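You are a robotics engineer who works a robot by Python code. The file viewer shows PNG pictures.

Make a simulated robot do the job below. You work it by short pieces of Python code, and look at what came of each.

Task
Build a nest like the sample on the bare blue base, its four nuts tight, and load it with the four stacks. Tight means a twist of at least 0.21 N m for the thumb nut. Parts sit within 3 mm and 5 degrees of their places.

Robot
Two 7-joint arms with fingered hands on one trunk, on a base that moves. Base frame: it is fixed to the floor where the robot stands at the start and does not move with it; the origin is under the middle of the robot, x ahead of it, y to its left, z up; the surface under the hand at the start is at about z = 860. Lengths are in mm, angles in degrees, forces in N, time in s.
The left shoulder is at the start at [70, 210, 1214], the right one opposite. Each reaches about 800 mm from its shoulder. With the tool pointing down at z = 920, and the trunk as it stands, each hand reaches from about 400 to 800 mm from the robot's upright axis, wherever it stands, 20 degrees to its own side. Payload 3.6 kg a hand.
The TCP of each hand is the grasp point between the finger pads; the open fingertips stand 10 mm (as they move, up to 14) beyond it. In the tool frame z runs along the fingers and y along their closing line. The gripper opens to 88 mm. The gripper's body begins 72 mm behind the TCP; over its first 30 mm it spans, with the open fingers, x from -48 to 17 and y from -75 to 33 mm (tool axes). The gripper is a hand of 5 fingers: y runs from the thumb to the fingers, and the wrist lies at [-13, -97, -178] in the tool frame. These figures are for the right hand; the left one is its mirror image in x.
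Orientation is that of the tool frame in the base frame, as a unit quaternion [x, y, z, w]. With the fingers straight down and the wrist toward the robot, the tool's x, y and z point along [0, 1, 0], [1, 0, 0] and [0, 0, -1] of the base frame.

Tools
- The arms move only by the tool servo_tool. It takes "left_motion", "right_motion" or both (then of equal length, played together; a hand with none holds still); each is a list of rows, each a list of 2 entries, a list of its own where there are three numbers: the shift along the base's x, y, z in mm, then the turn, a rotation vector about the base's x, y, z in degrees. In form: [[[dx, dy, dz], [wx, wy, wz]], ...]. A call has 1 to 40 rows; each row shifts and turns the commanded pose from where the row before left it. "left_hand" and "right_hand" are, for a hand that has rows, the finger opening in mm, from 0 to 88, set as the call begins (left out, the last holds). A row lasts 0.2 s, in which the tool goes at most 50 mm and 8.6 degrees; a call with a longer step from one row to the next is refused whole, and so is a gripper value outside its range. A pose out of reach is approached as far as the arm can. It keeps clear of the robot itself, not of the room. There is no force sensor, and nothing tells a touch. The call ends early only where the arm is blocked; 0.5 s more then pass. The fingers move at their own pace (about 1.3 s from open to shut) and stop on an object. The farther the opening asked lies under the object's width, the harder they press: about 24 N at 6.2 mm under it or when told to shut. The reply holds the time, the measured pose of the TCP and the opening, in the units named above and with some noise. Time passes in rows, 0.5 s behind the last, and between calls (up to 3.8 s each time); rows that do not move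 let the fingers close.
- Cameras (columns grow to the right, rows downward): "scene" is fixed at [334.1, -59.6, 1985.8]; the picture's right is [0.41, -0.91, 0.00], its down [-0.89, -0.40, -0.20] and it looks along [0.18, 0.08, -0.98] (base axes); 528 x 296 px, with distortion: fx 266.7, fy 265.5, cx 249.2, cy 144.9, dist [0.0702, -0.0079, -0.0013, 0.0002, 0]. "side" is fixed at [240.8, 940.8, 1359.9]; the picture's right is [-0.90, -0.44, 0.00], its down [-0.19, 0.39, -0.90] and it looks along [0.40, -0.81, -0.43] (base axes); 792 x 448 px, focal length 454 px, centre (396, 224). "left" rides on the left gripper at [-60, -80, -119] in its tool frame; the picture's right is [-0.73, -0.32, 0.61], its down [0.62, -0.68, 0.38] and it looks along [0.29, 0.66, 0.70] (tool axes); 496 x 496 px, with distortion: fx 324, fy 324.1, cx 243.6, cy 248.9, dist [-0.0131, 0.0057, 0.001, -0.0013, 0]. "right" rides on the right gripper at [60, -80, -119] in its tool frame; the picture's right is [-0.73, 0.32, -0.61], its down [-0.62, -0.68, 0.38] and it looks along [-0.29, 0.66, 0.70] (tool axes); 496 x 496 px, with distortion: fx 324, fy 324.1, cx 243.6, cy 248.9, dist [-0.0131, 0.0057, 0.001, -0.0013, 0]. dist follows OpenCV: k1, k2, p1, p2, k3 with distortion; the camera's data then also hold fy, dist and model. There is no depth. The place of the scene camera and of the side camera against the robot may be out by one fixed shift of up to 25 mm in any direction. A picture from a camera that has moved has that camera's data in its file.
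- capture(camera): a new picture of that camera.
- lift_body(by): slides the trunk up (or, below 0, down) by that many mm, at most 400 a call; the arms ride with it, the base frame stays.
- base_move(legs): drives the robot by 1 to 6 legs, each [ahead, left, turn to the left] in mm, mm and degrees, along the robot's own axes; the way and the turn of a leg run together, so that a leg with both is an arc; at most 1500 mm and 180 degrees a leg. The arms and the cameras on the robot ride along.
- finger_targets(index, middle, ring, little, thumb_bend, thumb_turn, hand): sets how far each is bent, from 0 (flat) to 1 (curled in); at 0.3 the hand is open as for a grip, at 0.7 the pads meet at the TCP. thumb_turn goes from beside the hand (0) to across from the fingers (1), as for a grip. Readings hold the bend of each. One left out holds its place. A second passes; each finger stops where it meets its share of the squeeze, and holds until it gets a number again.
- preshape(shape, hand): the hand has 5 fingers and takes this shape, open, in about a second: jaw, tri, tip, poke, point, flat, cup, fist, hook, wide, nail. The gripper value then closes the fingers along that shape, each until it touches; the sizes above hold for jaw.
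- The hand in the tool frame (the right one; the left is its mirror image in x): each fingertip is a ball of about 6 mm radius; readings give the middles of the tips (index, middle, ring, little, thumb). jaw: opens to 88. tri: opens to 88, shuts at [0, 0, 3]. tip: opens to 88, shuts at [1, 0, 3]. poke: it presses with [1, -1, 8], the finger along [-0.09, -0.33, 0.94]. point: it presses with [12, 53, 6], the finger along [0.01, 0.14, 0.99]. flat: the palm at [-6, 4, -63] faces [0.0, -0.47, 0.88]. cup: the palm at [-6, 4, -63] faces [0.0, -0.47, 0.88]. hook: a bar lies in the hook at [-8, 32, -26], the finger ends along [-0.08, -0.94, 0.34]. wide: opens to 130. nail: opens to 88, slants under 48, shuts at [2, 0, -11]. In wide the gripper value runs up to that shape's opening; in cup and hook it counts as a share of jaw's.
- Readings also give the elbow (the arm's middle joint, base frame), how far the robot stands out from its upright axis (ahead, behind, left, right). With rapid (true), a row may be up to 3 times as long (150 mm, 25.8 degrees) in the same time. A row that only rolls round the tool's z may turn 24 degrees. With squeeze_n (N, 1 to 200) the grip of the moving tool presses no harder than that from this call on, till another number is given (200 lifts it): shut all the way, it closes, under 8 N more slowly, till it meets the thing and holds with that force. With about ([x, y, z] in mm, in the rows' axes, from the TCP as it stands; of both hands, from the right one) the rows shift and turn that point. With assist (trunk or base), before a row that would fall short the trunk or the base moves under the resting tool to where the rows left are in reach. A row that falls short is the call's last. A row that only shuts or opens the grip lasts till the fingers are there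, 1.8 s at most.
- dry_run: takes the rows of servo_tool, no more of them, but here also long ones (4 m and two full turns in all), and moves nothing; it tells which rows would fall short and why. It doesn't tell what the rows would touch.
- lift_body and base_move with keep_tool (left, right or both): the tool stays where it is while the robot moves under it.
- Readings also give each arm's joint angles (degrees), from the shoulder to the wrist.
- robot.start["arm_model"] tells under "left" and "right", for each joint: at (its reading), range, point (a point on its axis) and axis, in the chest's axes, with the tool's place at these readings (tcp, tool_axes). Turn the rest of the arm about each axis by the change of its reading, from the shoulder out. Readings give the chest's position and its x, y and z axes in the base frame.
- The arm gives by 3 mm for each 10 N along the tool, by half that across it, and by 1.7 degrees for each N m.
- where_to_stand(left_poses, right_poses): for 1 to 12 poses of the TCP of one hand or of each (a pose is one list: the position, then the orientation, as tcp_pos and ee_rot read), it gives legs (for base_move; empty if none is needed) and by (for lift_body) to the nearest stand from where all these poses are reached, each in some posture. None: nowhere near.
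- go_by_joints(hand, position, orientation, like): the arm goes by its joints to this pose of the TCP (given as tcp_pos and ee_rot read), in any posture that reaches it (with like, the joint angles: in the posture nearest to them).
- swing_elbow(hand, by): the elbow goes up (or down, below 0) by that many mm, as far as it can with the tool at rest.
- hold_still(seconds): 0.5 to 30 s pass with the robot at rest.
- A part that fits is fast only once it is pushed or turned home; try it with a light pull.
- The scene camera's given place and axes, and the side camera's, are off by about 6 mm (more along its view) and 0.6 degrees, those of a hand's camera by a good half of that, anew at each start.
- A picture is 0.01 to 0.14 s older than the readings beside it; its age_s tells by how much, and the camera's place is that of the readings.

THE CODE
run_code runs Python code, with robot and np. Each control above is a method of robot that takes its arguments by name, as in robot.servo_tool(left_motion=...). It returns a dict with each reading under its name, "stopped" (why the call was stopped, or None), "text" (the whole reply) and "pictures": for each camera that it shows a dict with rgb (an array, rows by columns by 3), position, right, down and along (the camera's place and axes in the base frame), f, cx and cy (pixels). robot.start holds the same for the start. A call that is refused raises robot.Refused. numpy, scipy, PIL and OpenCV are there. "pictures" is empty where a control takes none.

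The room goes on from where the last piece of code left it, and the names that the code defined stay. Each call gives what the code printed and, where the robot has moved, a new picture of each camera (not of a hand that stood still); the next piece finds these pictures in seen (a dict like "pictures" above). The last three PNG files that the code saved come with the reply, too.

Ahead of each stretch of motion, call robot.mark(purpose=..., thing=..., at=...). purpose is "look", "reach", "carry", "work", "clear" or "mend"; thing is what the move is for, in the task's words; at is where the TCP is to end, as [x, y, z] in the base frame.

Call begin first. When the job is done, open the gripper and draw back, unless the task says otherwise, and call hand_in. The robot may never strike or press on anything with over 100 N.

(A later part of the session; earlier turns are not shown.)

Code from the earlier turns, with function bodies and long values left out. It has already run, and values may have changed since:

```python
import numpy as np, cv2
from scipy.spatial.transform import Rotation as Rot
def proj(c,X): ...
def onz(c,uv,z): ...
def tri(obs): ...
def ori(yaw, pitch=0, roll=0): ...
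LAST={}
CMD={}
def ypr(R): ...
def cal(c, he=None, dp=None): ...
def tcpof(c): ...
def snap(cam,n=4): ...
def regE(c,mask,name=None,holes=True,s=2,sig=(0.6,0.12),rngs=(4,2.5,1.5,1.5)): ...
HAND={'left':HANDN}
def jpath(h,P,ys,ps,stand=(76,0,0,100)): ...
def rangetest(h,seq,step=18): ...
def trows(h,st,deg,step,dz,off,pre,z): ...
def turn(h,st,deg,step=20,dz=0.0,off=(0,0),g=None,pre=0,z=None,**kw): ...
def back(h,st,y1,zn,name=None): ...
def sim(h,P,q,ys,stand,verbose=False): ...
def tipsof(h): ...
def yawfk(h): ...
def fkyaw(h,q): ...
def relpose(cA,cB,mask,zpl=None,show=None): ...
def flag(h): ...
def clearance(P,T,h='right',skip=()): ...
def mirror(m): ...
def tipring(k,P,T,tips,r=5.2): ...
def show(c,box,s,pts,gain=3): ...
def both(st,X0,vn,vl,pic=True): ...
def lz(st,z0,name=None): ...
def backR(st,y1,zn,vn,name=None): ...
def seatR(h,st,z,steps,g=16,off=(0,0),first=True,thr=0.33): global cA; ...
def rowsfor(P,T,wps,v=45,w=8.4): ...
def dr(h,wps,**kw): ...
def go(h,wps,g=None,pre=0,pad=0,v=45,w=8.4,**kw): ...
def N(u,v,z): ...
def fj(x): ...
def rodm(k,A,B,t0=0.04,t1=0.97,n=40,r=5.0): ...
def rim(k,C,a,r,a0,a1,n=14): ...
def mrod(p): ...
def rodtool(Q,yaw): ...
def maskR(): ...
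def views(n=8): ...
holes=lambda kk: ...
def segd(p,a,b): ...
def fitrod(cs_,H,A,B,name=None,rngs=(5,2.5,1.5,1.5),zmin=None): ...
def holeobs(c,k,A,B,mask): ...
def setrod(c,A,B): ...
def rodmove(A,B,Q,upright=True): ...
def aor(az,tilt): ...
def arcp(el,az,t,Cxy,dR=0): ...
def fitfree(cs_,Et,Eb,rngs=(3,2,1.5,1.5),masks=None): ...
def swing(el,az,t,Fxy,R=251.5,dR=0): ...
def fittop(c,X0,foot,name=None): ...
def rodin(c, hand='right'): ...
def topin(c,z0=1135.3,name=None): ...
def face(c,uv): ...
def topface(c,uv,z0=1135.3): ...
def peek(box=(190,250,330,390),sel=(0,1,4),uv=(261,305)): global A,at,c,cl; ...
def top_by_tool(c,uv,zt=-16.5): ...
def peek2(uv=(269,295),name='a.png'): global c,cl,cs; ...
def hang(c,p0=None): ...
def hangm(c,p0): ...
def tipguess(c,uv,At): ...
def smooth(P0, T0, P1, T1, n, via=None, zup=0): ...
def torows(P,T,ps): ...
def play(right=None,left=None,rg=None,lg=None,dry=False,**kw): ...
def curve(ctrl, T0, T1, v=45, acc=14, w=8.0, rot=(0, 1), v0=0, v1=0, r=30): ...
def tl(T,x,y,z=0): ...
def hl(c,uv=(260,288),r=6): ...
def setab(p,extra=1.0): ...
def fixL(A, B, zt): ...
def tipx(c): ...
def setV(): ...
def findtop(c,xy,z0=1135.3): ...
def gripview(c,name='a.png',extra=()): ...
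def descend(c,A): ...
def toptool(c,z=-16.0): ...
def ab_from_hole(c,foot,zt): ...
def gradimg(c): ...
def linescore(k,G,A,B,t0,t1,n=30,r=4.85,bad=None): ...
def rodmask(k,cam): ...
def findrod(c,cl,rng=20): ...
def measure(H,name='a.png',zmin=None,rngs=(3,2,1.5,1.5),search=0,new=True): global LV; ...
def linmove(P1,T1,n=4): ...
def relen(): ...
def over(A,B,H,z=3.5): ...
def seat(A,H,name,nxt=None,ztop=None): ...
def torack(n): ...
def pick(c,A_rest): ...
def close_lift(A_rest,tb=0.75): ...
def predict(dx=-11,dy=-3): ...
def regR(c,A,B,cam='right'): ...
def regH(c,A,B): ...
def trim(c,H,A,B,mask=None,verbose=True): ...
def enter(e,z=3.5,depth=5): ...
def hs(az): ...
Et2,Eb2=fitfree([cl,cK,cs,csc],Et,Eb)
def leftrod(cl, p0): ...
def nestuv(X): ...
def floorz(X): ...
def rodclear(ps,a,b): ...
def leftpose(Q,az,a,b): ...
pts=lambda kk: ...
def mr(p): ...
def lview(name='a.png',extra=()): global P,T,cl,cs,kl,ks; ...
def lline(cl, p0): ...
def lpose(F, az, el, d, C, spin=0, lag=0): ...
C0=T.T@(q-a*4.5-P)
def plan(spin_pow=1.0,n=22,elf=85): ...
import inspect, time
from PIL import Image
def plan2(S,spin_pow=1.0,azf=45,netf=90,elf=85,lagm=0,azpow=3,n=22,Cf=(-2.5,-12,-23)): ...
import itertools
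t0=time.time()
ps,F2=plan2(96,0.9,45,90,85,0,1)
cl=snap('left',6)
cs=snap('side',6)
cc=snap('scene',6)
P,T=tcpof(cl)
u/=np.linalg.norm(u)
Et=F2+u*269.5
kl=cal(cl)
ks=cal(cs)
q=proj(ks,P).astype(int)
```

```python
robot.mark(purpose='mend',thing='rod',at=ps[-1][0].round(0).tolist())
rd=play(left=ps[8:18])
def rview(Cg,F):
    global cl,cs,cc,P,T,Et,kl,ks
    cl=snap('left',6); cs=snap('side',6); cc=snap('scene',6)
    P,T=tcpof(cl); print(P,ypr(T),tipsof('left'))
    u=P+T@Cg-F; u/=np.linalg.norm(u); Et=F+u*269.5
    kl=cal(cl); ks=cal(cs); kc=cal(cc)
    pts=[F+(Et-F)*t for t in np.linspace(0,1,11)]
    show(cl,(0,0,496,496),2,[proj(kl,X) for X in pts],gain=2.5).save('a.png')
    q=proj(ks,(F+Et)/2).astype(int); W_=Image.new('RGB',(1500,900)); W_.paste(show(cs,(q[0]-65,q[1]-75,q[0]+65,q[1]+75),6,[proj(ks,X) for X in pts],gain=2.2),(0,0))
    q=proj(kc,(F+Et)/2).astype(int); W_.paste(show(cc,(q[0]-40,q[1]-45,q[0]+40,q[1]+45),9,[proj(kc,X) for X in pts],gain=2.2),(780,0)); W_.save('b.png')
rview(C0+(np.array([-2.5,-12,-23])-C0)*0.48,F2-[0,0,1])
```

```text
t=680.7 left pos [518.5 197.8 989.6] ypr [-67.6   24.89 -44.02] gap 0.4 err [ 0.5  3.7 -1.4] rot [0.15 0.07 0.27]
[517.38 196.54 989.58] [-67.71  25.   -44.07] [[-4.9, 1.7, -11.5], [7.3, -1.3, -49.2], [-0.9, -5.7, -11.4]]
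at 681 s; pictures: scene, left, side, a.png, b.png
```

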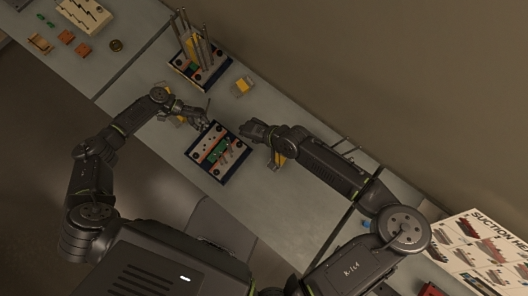

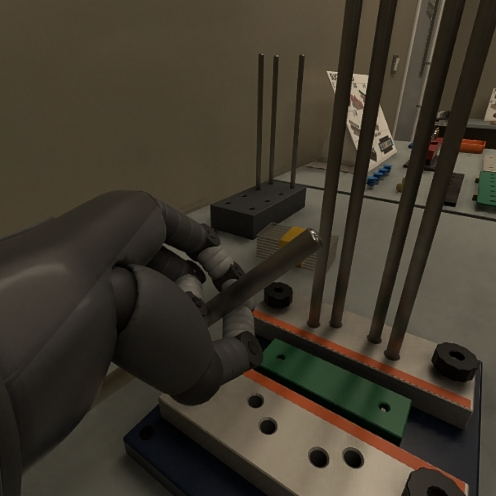

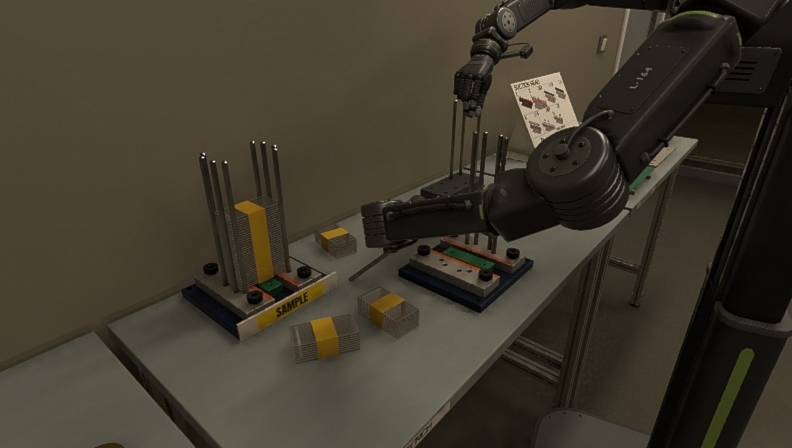

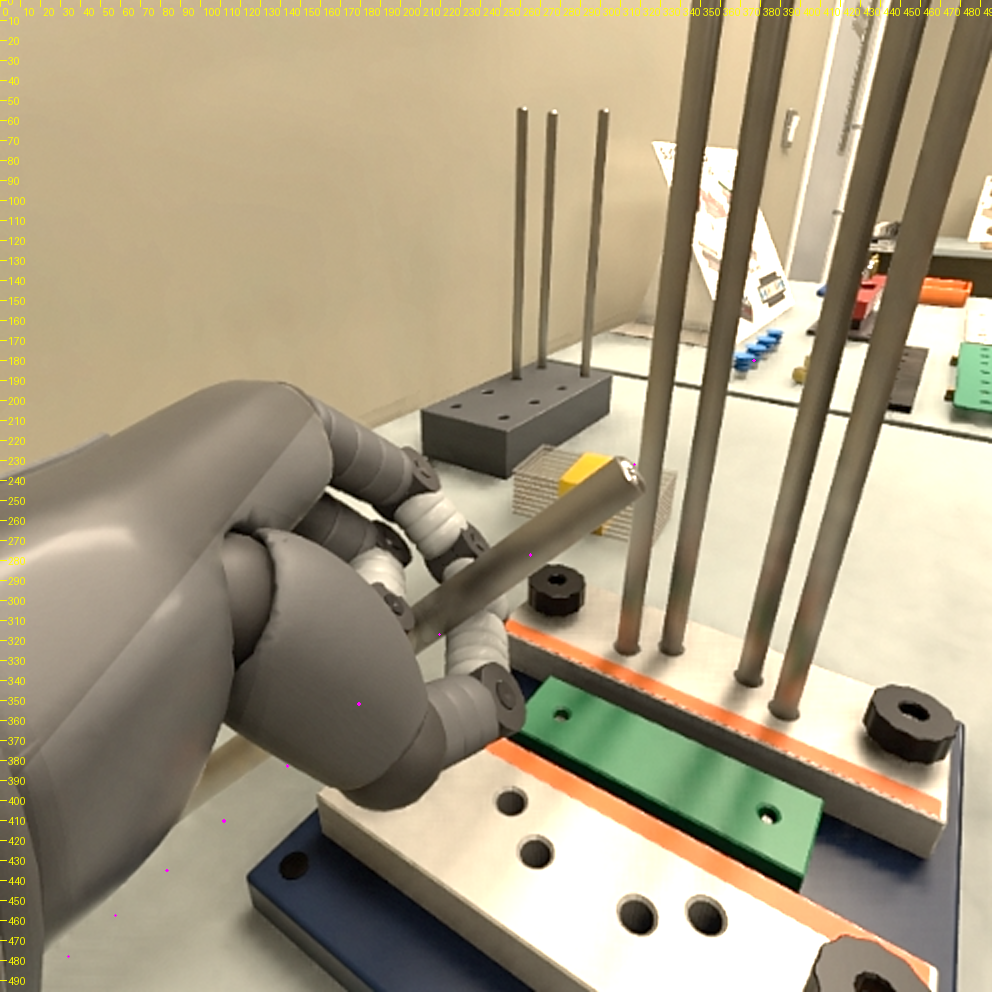

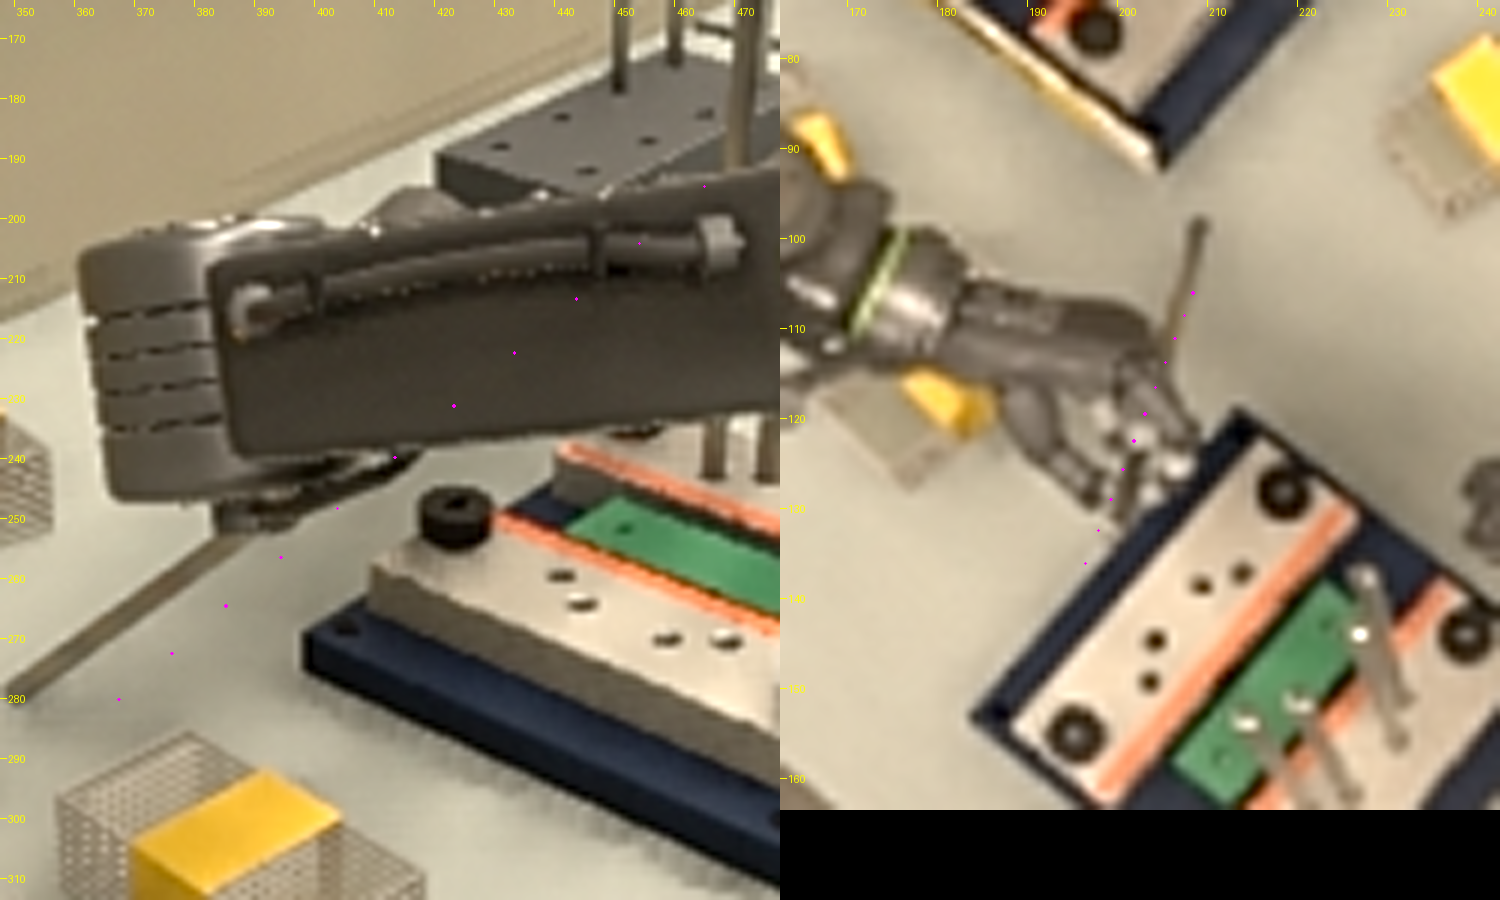

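```python
Fg=tri([(kc:=cal(cc),(209.2,98.3)),(ks,(349.5,279.3))]) if False else None
import inspect
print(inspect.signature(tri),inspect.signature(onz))
kc=cal(cc)
Fg=onz(kc,(209.2,98.0),864.); print(Fg, proj(ks,Fg))
Pr=P+T@C0; u=(Pr-Fg)/np.linalg.norm(Pr-Fg); Et=Fg+u*269.5; print(Et,proj(kl,Et))
Et,Fn=fitfree([cl,cs,cc],Et,Fg,rngs=(8,5,3,2,1.5))
u=(Et-Fn)/np.linalg.norm(Et-Fn); a=T.T@(Fn-P); ut=T.T@u; print('rod in tool at x=-2',a+ut*(-2-a[0])/ut[0],'d',(-2-a[0])/ut[0],'dir',ut)
pts=[Fn+(Et-Fn)*t for t in np.linspace(0,1,11)]
show(cl,(0,100,400,496),2,[proj(kl,X) for X in pts],gain=2.5).save('a.png')
q=proj(ks,Fn).astype(int); W_=Image.new('RGB',(1500,900)); W_.paste(show(cs,(q[0]-25,q[1]-60,q[0]+60,q[1]+35),9,[proj(ks,X) for X in pts],gain=2.2),(0,0))
q=proj(kc,(Fn+Et)/2).astype(int); W_.paste(show(cc,(q[0]-40,q[1]-45,q[0]+40,q[1]+45),9,[proj(kc,X) for X in pts],gain=2.2),(780,0)); W_.save('b.png')
```

```text
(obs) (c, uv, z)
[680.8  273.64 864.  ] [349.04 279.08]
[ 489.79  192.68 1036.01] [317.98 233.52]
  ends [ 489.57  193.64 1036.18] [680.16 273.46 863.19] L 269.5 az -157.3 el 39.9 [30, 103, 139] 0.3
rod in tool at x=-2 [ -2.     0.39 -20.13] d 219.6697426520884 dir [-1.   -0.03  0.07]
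at 681 s; pictures: a.png, b.png
```

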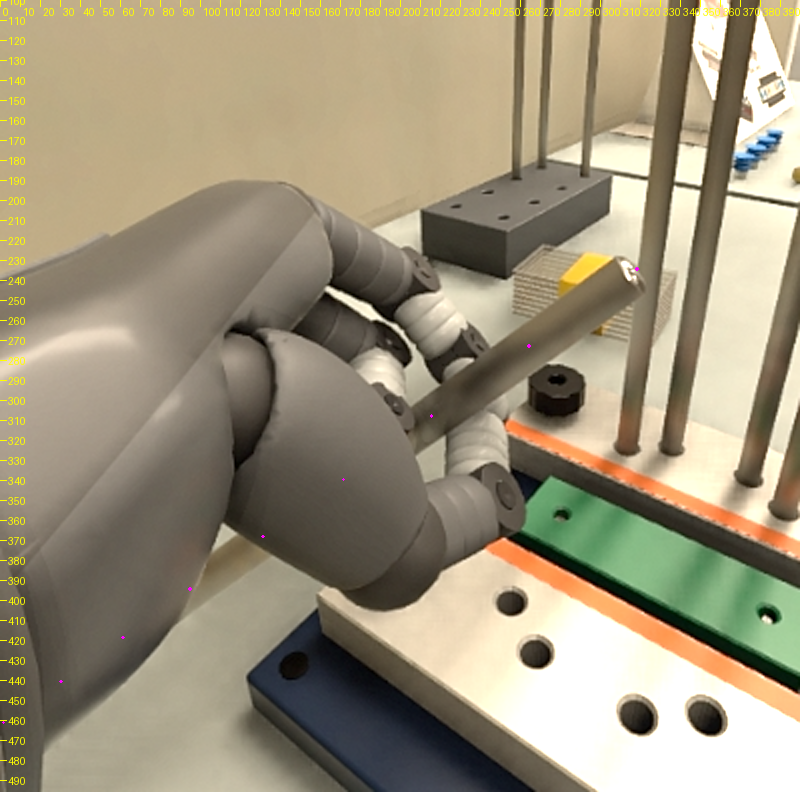

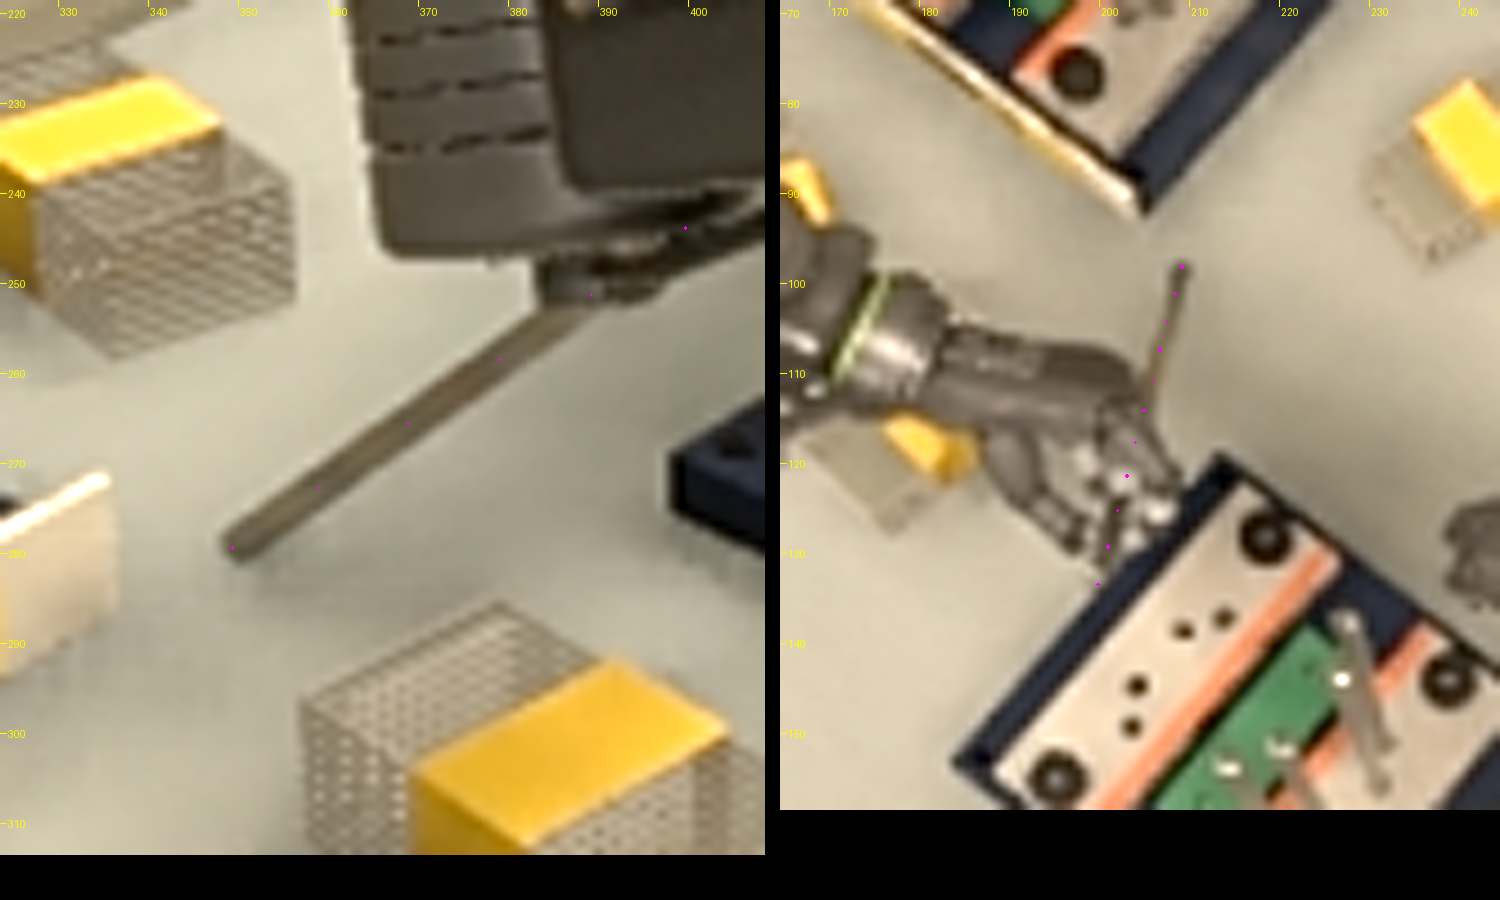

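```python
Cn=np.array([-2.,0.4,-20.1])
def arc2(F,el0,az0_,net0,d0,el1,az1,net1,d1,lag0,lag1,n,eld=58):
    st=np.minimum(np.minimum(np.arange(1,n+1)*0.3,1),(n-np.arange(n))*0.25); s=np.cumsum(st)/st.sum(); out=[]
    for t in np.r_[0,s]:
        el=el0+(el1-el0)*t; az=az0_+(az1-az0_)*t; net=net0+(net1-net0)*t; d=d0+(d1-d0)*np.clip((el-max(eld,el0))/max(el1-max(eld,el0),1e-6),0,1)
        out.append(lpose(F-[0,0,3*(el-40)/45],az,el,d,Cn,spin=az-net,lag=lag0+(lag1-lag0)*t))
    Pc,Tc=CMD['left']; dP=Pc-out[0][0]; dR=Rot.from_matrix(Tc@out[0][1].T).as_rotvec(); print('start mismatch',dP,np.degrees(dR))
    return [(Q+dP,Rot.from_rotvec(dR*(1-t)).as_matrix()@R) for (Q,R),t in zip(out[1:],s)]
ps=arc2(Fn,39.9,22.7,47,219.7,82,60,85,200,-4,0,16)
print(play(left=ps,dry=True).split('\n')[0][:300]); print(ps[-1][0],[round(p[0][2]) for p in ps])
```

```text
start mismatch [ 0.8  -2.61  1.62] [-0.59 -0.12 -0.16]
every row is in reach
[ 665.12  227.15 1055.53] [994, 1000, 1008, 1016, 1025, 1032, 1039, 1044, 1047, 1050, 1053, 1054, 1055, 1056, 1056, 1056]
at 681 s; pictures: scene, side
```

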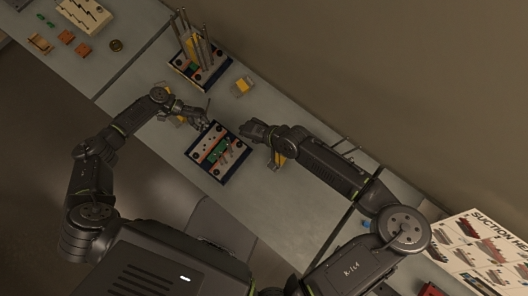

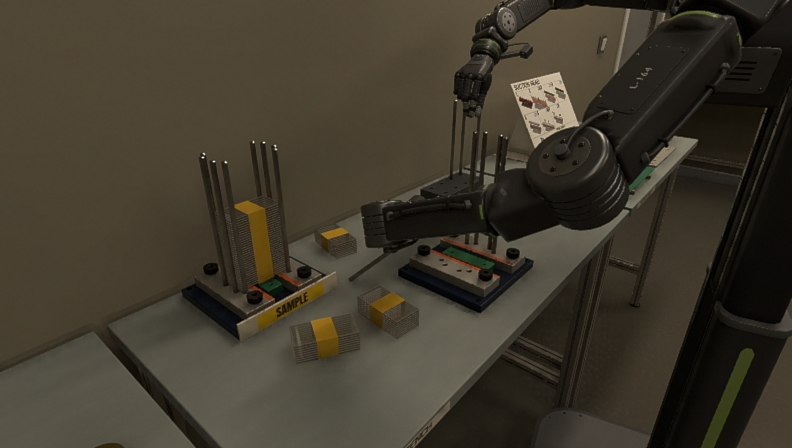

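```python
def rfit(F):
    global cl,cs,cc,P,T,Et,kl,ks,kc,Fn
    cl=snap('left',6); cs=snap('side',6); cc=snap('scene',6); P,T=tcpof(cl); kl,ks,kc=cal(cl),cal(cs),cal(cc)
    u=P+T@Cn-F; u/=np.linalg.norm(u); Et=F+u*269.5
    Et,Fn=fitfree([cl,cs,cc],Et,F,rngs=(8,5,3,2,1.5))
    u=(Et-Fn)/np.linalg.norm(Et-Fn); a=T.T@(Fn-P); ut=T.T@u; print('rod in tool at x=-2',a+ut*(-2-a[0])/ut[0],'d',(-2-a[0])/ut[0],'dir',ut)
    pts=[Fn+(Et-Fn)*t for t in np.linspace(0,1,11)]
    show(cl,(0,100,420,496),2,[proj(kl,X) for X in pts],gain=2.5).save('a.png')
    q=proj(ks,Fn).astype(int); W_=Image.new('RGB',(1500,900)); W_.paste(show(cs,(q[0]-35,q[1]-125,q[0]+85,q[1]+20),6,[proj(ks,X) for X in pts],gain=2.2),(0,0))
    q=proj(kc,(Fn+Et)/2).astype(int); W_.paste(show(cc,(q[0]-40,q[1]-45,q[0]+40,q[1]+45),9,[proj(kc,X) for X in pts],gain=2.2),(780,0)); W_.save('b.png')
rd=play(left=ps[:4]); rfit(Fn)
```

```text
t=681.9 left pos [ 550.7  184.5 1015.3] ypr [-60.07  25.2  -52.02] gap 0.4 err [ 1.9  0.9 -1.2] rot [ 0.02 -0.05  0.09]
  ends [ 528.45  182.44 1066.39] [680.09 274.41 863.53] L 269.5 az -148.8 el 48.8 [34, 112, 139] 0.31
rod in tool at x=-2 [ -2.    -0.59 -20.97] d 218.58554167852316 dir [-1.   -0.01  0.06]
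at 682 s; pictures: scene, left, side, a.png, b.png
```

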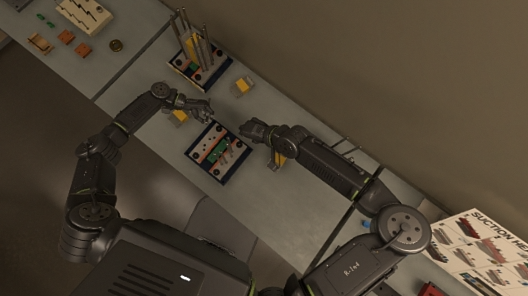

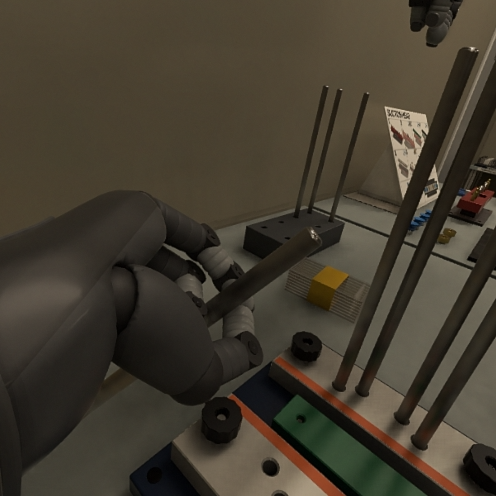

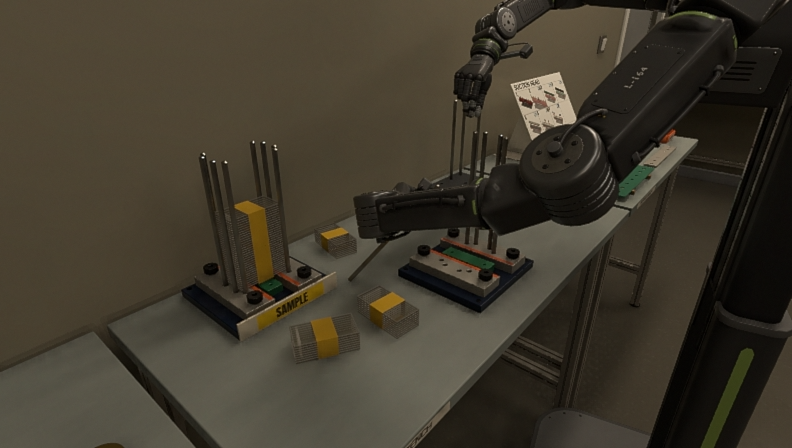

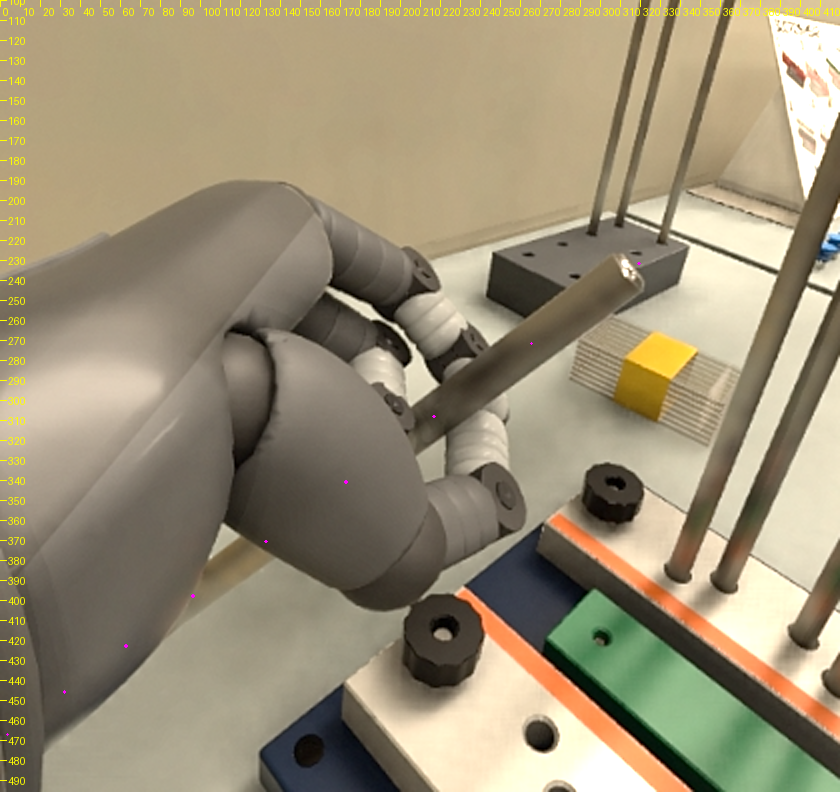

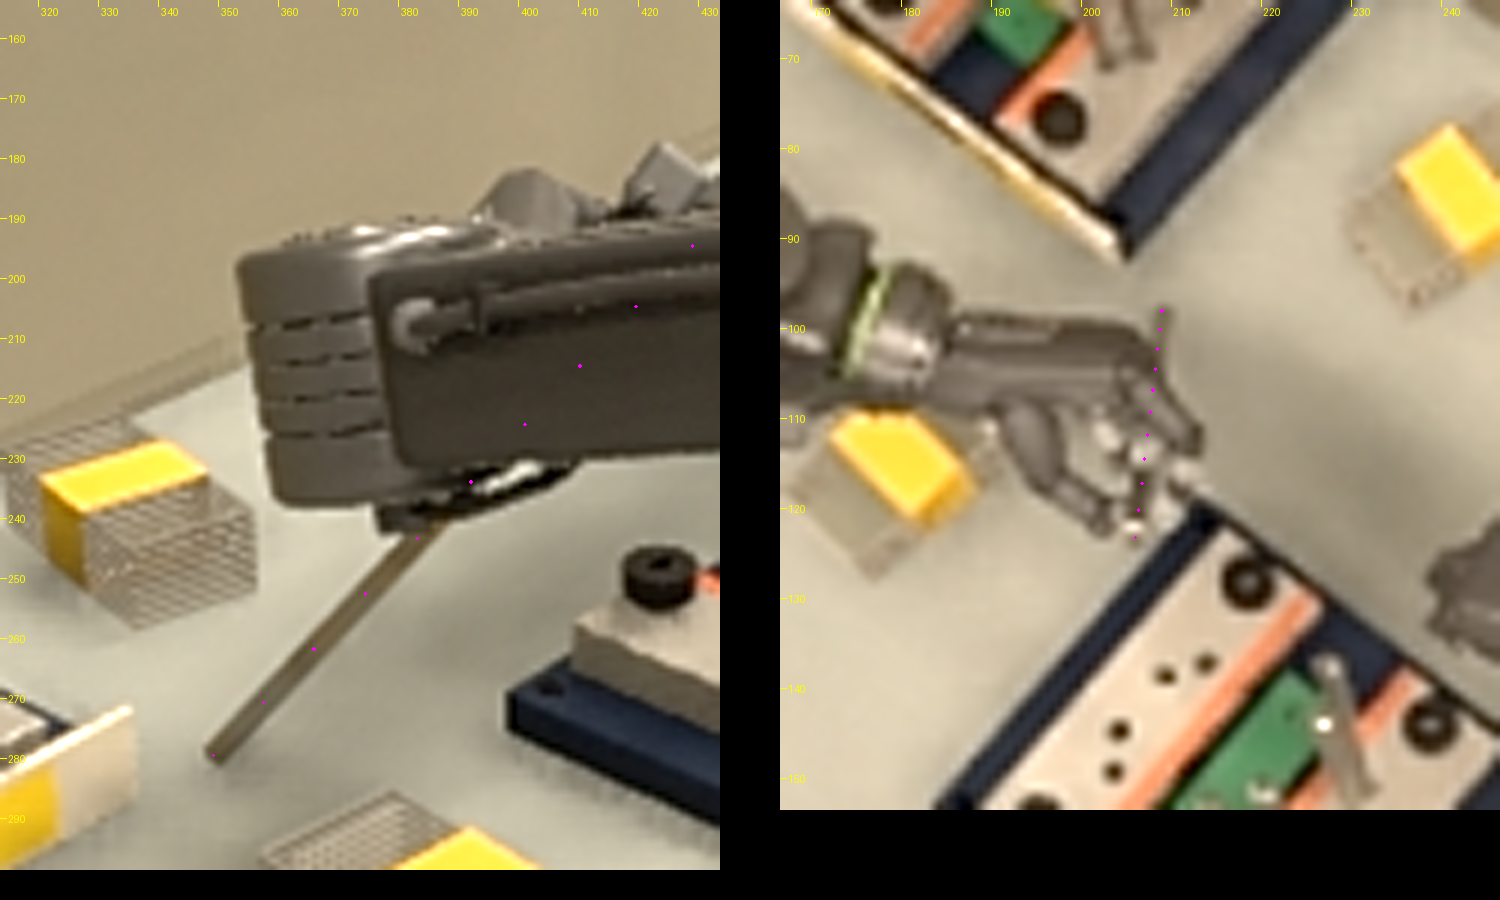

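```python
e=np.radians(82); a=np.radians(60); ur=np.array([-np.cos(e)*np.cos(a),-np.cos(e)*np.sin(a),np.sin(e)])
top=np.array([680,274,860.5])+ur*269.5; print(top)
def lean(ur): 
    cr=np.cross([0,0,1.],ur); return Rot.from_rotvec(cr/np.linalg.norm(cr)*np.arcsin(np.linalg.norm(cr))).as_matrix()
TH=lean(ur)@ori(48,10,0); print(ypr(TH))
Pg=top-TH@np.array([-1.0,1.0,-18.2]); P1=Pg+ur*38; print(Pg,P1)
P0,T0=CMD['right']
rp=curve([P0,P0+[40,30,8],P1+[-20,-35,16],P1],T0,TH,v=30,acc=12); print(len(rp),len(ps[4:]))
lp=ps[4:]; n=max(len(rp),len(lp)+1); rp=[(P0,T0)]*(n-len(rp))+rp
print(play(right=rp+linmove(P1,TH,1)+[(Pg,TH)],left=lp,dry=True).split('\n')[0][:300])
```

```text
[ 661.25  241.52 1127.38]
[48.11 17.83  1.66]
[ 663.21  245.97 1109.78] [ 660.56  241.39 1147.41]
12 12
every row is in reach
at 682 s; pictures: scene, side
```

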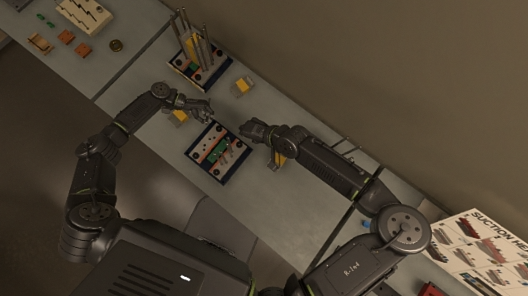

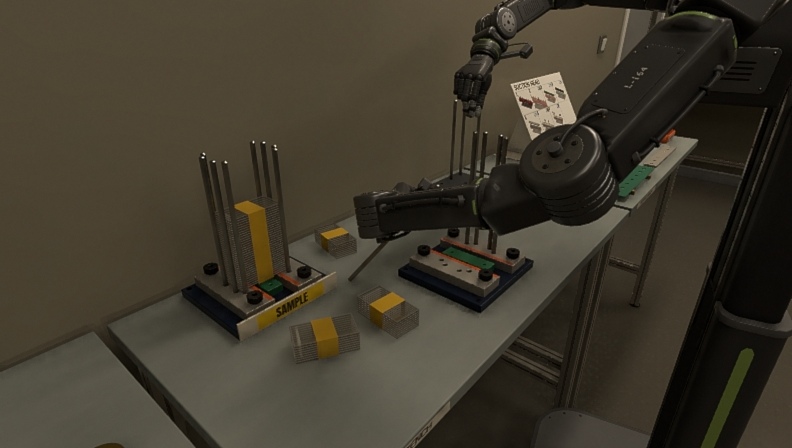

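```python
print(LAST['rd']['right_shape'],LAST['rd']['right_bend'])
robot.mark(purpose='mend',thing='rod',at=Pg.round(0).tolist())
rd=play(right=rp,left=lp,rg=8)
setV()
rfit(Fn-[0,0,2.5])
c=snap('right',6)
show(c,(150,180,380,410),4,[proj(cal(c),Et)],gain=2.5).save('c.png')
```

```text
fingers [0.59, 0.69, 0.95, 0.96, 0.62, 1.0]
t=685.9 right pos [ 659.2  244.4 1149.1] ypr [48.15 17.95  1.7 ] gap 9.1 err [-1.4  3.   1.7] rot [ 0.12 -0.05  0.04]
t=685.9 left pos [ 665.5  230.4 1053.6] ypr [-29.07  24.42 -81.72] gap 0.4 err [ 0.4  3.2 -1.9] rot [ 0.29 -0.07  0.35]
  V [0.66, 0.72, 0.95, 0.96, 0.6, 1.0] [[1.2, 9.8, 3.2], [-9.1, 3.8, -1.1], [-1.0, -20.7, 1.7]]
  ends [ 665.67  239.1  1127.79] [679.49 281.18 861.17] L 270.3 az -108.2 el 80.6 [26, 96, 139] 0.465
rod in tool at x=-2 [ -2.     1.62 -20.84] d 200.3688592290195 dir [-1.    0.02  0.03]
at 694 s; pictures: scene, right, left, side, a.png, b.png, c.png
```

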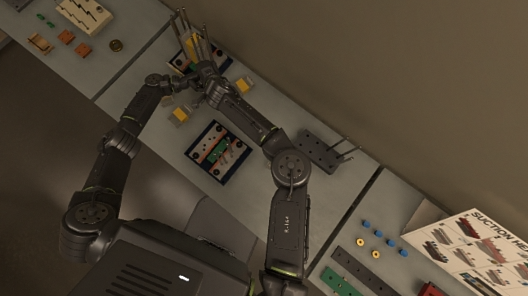

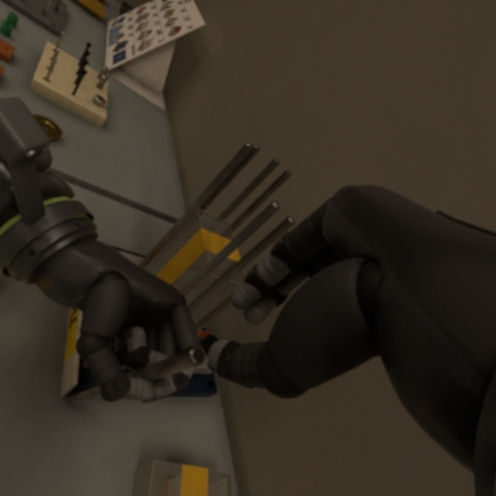

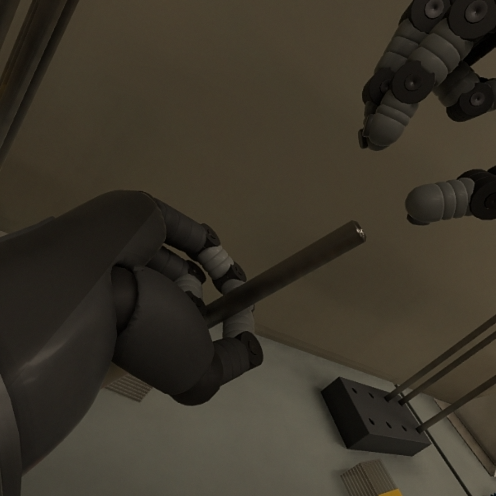

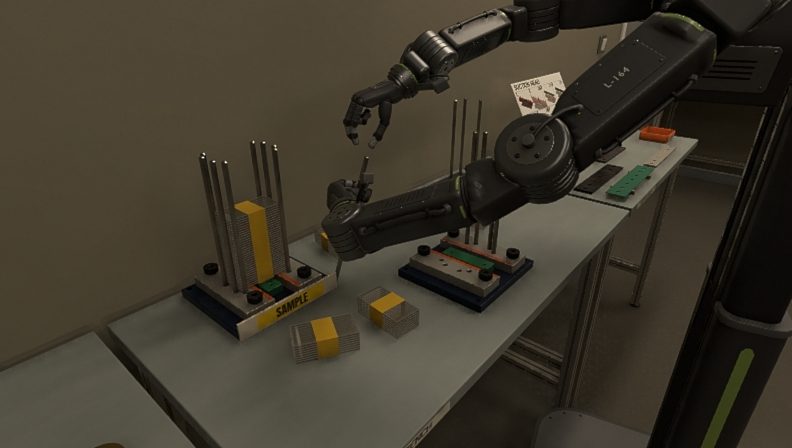

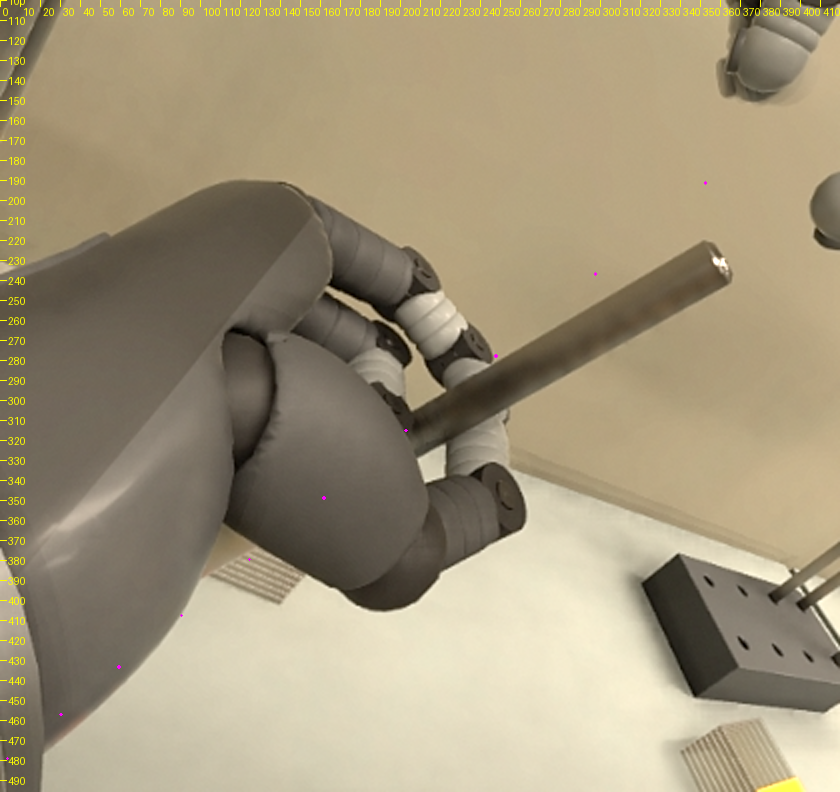

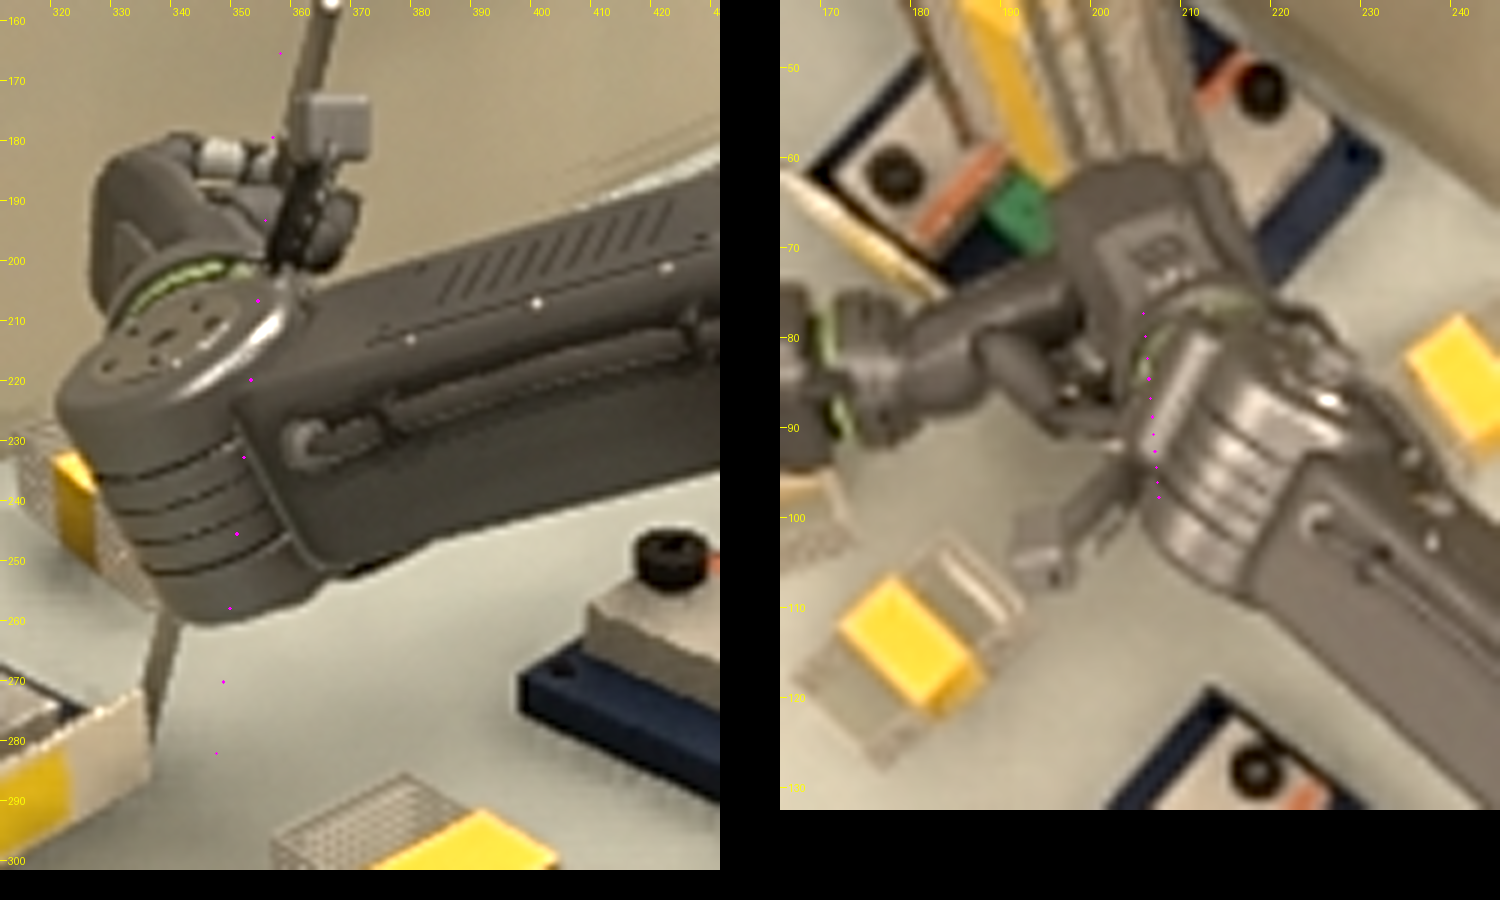

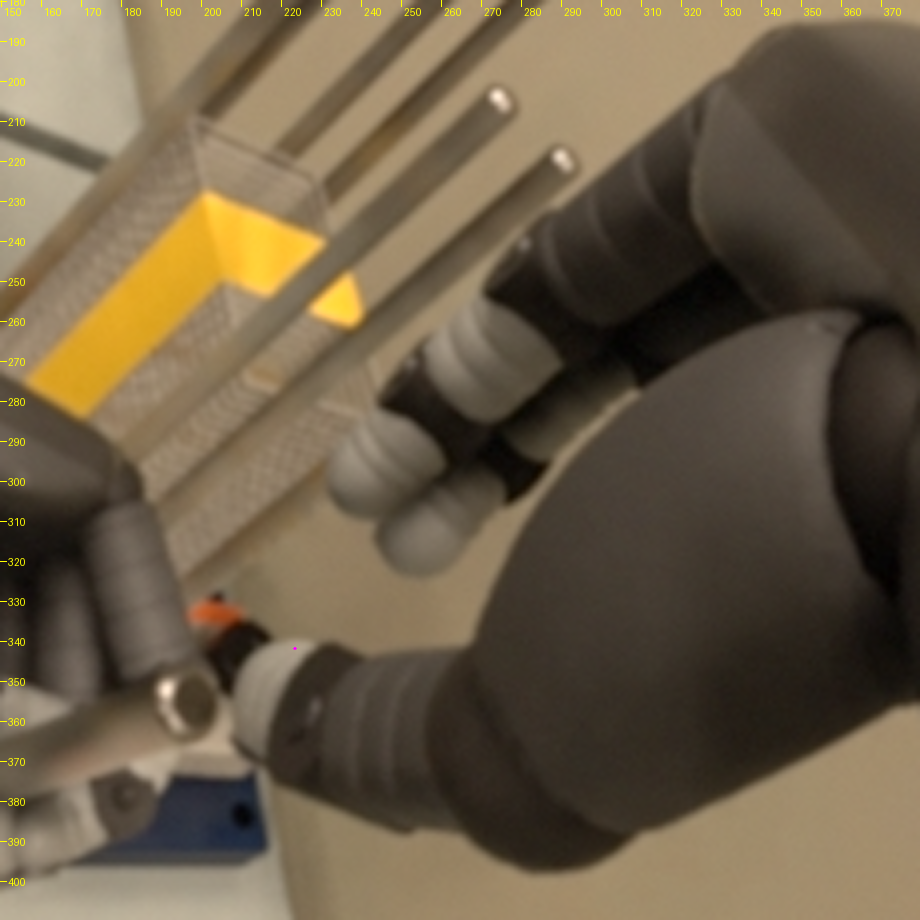

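```python
k=cal(c)
Et=tri([(k,(198.0,356.0)),(kl,(360.5,231.5))]); print(Et, proj(k,Et),proj(kl,Et),proj(ks,Et))
Et=np.array(Et[0]) if isinstance(Et,tuple) else np.array(Et)
Fg=onz(ks,(336.0,281.5),861.); print(Fg,np.linalg.norm(Fg-Et))
Et2,Fn=fitfree([cl,cs],Et,Fg,rngs=(4,3,2,1.5))
u=(Et2-Fn)/np.linalg.norm(Et2-Fn); P,T=tcpof(cl); a=T.T@(Fn-P); ut=T.T@u; print('rod in left tool at x=-2',a+ut*(-2-a[0])/ut[0],'d',(-2-a[0])/ut[0],'dir',ut)
pts=[Fn+(Et2-Fn)*t for t in np.linspace(0,1,11)]
show(cl,(0,100,496,496),2,[proj(kl,X) for X in pts],gain=2.5).save('a.png')
q=proj(ks,Fn).astype(int); show(cs,(q[0]-45,q[1]-150,q[0]+85,q[1]+30),6,[proj(ks,X) for X in pts],gain=2.2).save('b.png')
Pr,Tr=tcpof(c); show(c,(40,250,300,440),5,[proj(k,X) for X in pts]+list(tipring(k,Pr,Tr,np.array(tipsof('right')))),gain=3).save('c.png')
print(robot.capture(camera='right').keys())
```

```text
Traceback (most recent call last):
  File "code292", line 2, in <module>
    Et=tri([(k,(198.0,356.0)),(kl,(360.5,231.5))]); print(Et, proj(k,Et),proj(kl,Et),proj(ks,Et))
                                                              ~~~~^^^^^^
ValueError: setting an array element with a sequence. The requested array has an inhomogeneous shape after 1 dimensions. The detected shape was (2,) + inhomogeneous part.
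at 694 s; pictures: none, as the robot has not moved
```

```python
r_=tri([(k,(198.0,356.0)),(kl,(360.5,231.5))]); print(r_); Et=np.array(r_[0]); print(proj(ks,Et))
Fg=onz(ks,(336.0,281.5),861.); print(Fg,np.linalg.norm(Fg-Et))
Et2,Fn=fitfree([cl,cs],Et,Fg,rngs=(4,3,2,1.5))
u=(Et2-Fn)/np.linalg.norm(Et2-Fn); P,T=tcpof(cl); a=T.T@(Fn-P); ut=T.T@u; print('rod in left tool at x=-2',a+ut*(-2-a[0])/ut[0],'d',(-2-a[0])/ut[0],'dir',ut)
pts=[Fn+(Et2-Fn)*t for t in np.linspace(0,1,11)]
show(cl,(0,100,496,496),2,[proj(kl,X) for X in pts],gain=2.5).save('a.png')
q=proj(ks,Fn).astype(int); show(cs,(q[0]-45,q[1]-150,q[0]+85,q[1]+30),6,[proj(ks,X) for X in pts],gain=2.2).save('b.png')
Pr,Tr=tcpof(c); show(c,(40,250,300,440),5,[proj(k,X) for X in pts]+list(tipring(k,Pr,Tr,np.array(tipsof('right')))),gain=3).save('c.png')
print(robot.capture(camera='right').keys())
```

```text
(array([ 653.09,  236.8 , 1119.49]), [1.529791515598847, 1.9113858657956146])
[366.33 156.12]
[702.53 289.36 861.  ] 268.36724327387606
  ends [ 656.01  231.71 1119.47] [705.04 289.86 861.4 ] L 269.1 az -130.1 el 73.6 [28, 129] 0.41
rod in left tool at x=-2 [ -2.     0.38 -16.22] d 205.12920462366827 dir [-0.99 -0.11  0.1 ]
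dict_keys(['stopped', 'text', 'taken', 'pictures'])
at 696 s; pictures: a.png, b.png, c.png
```

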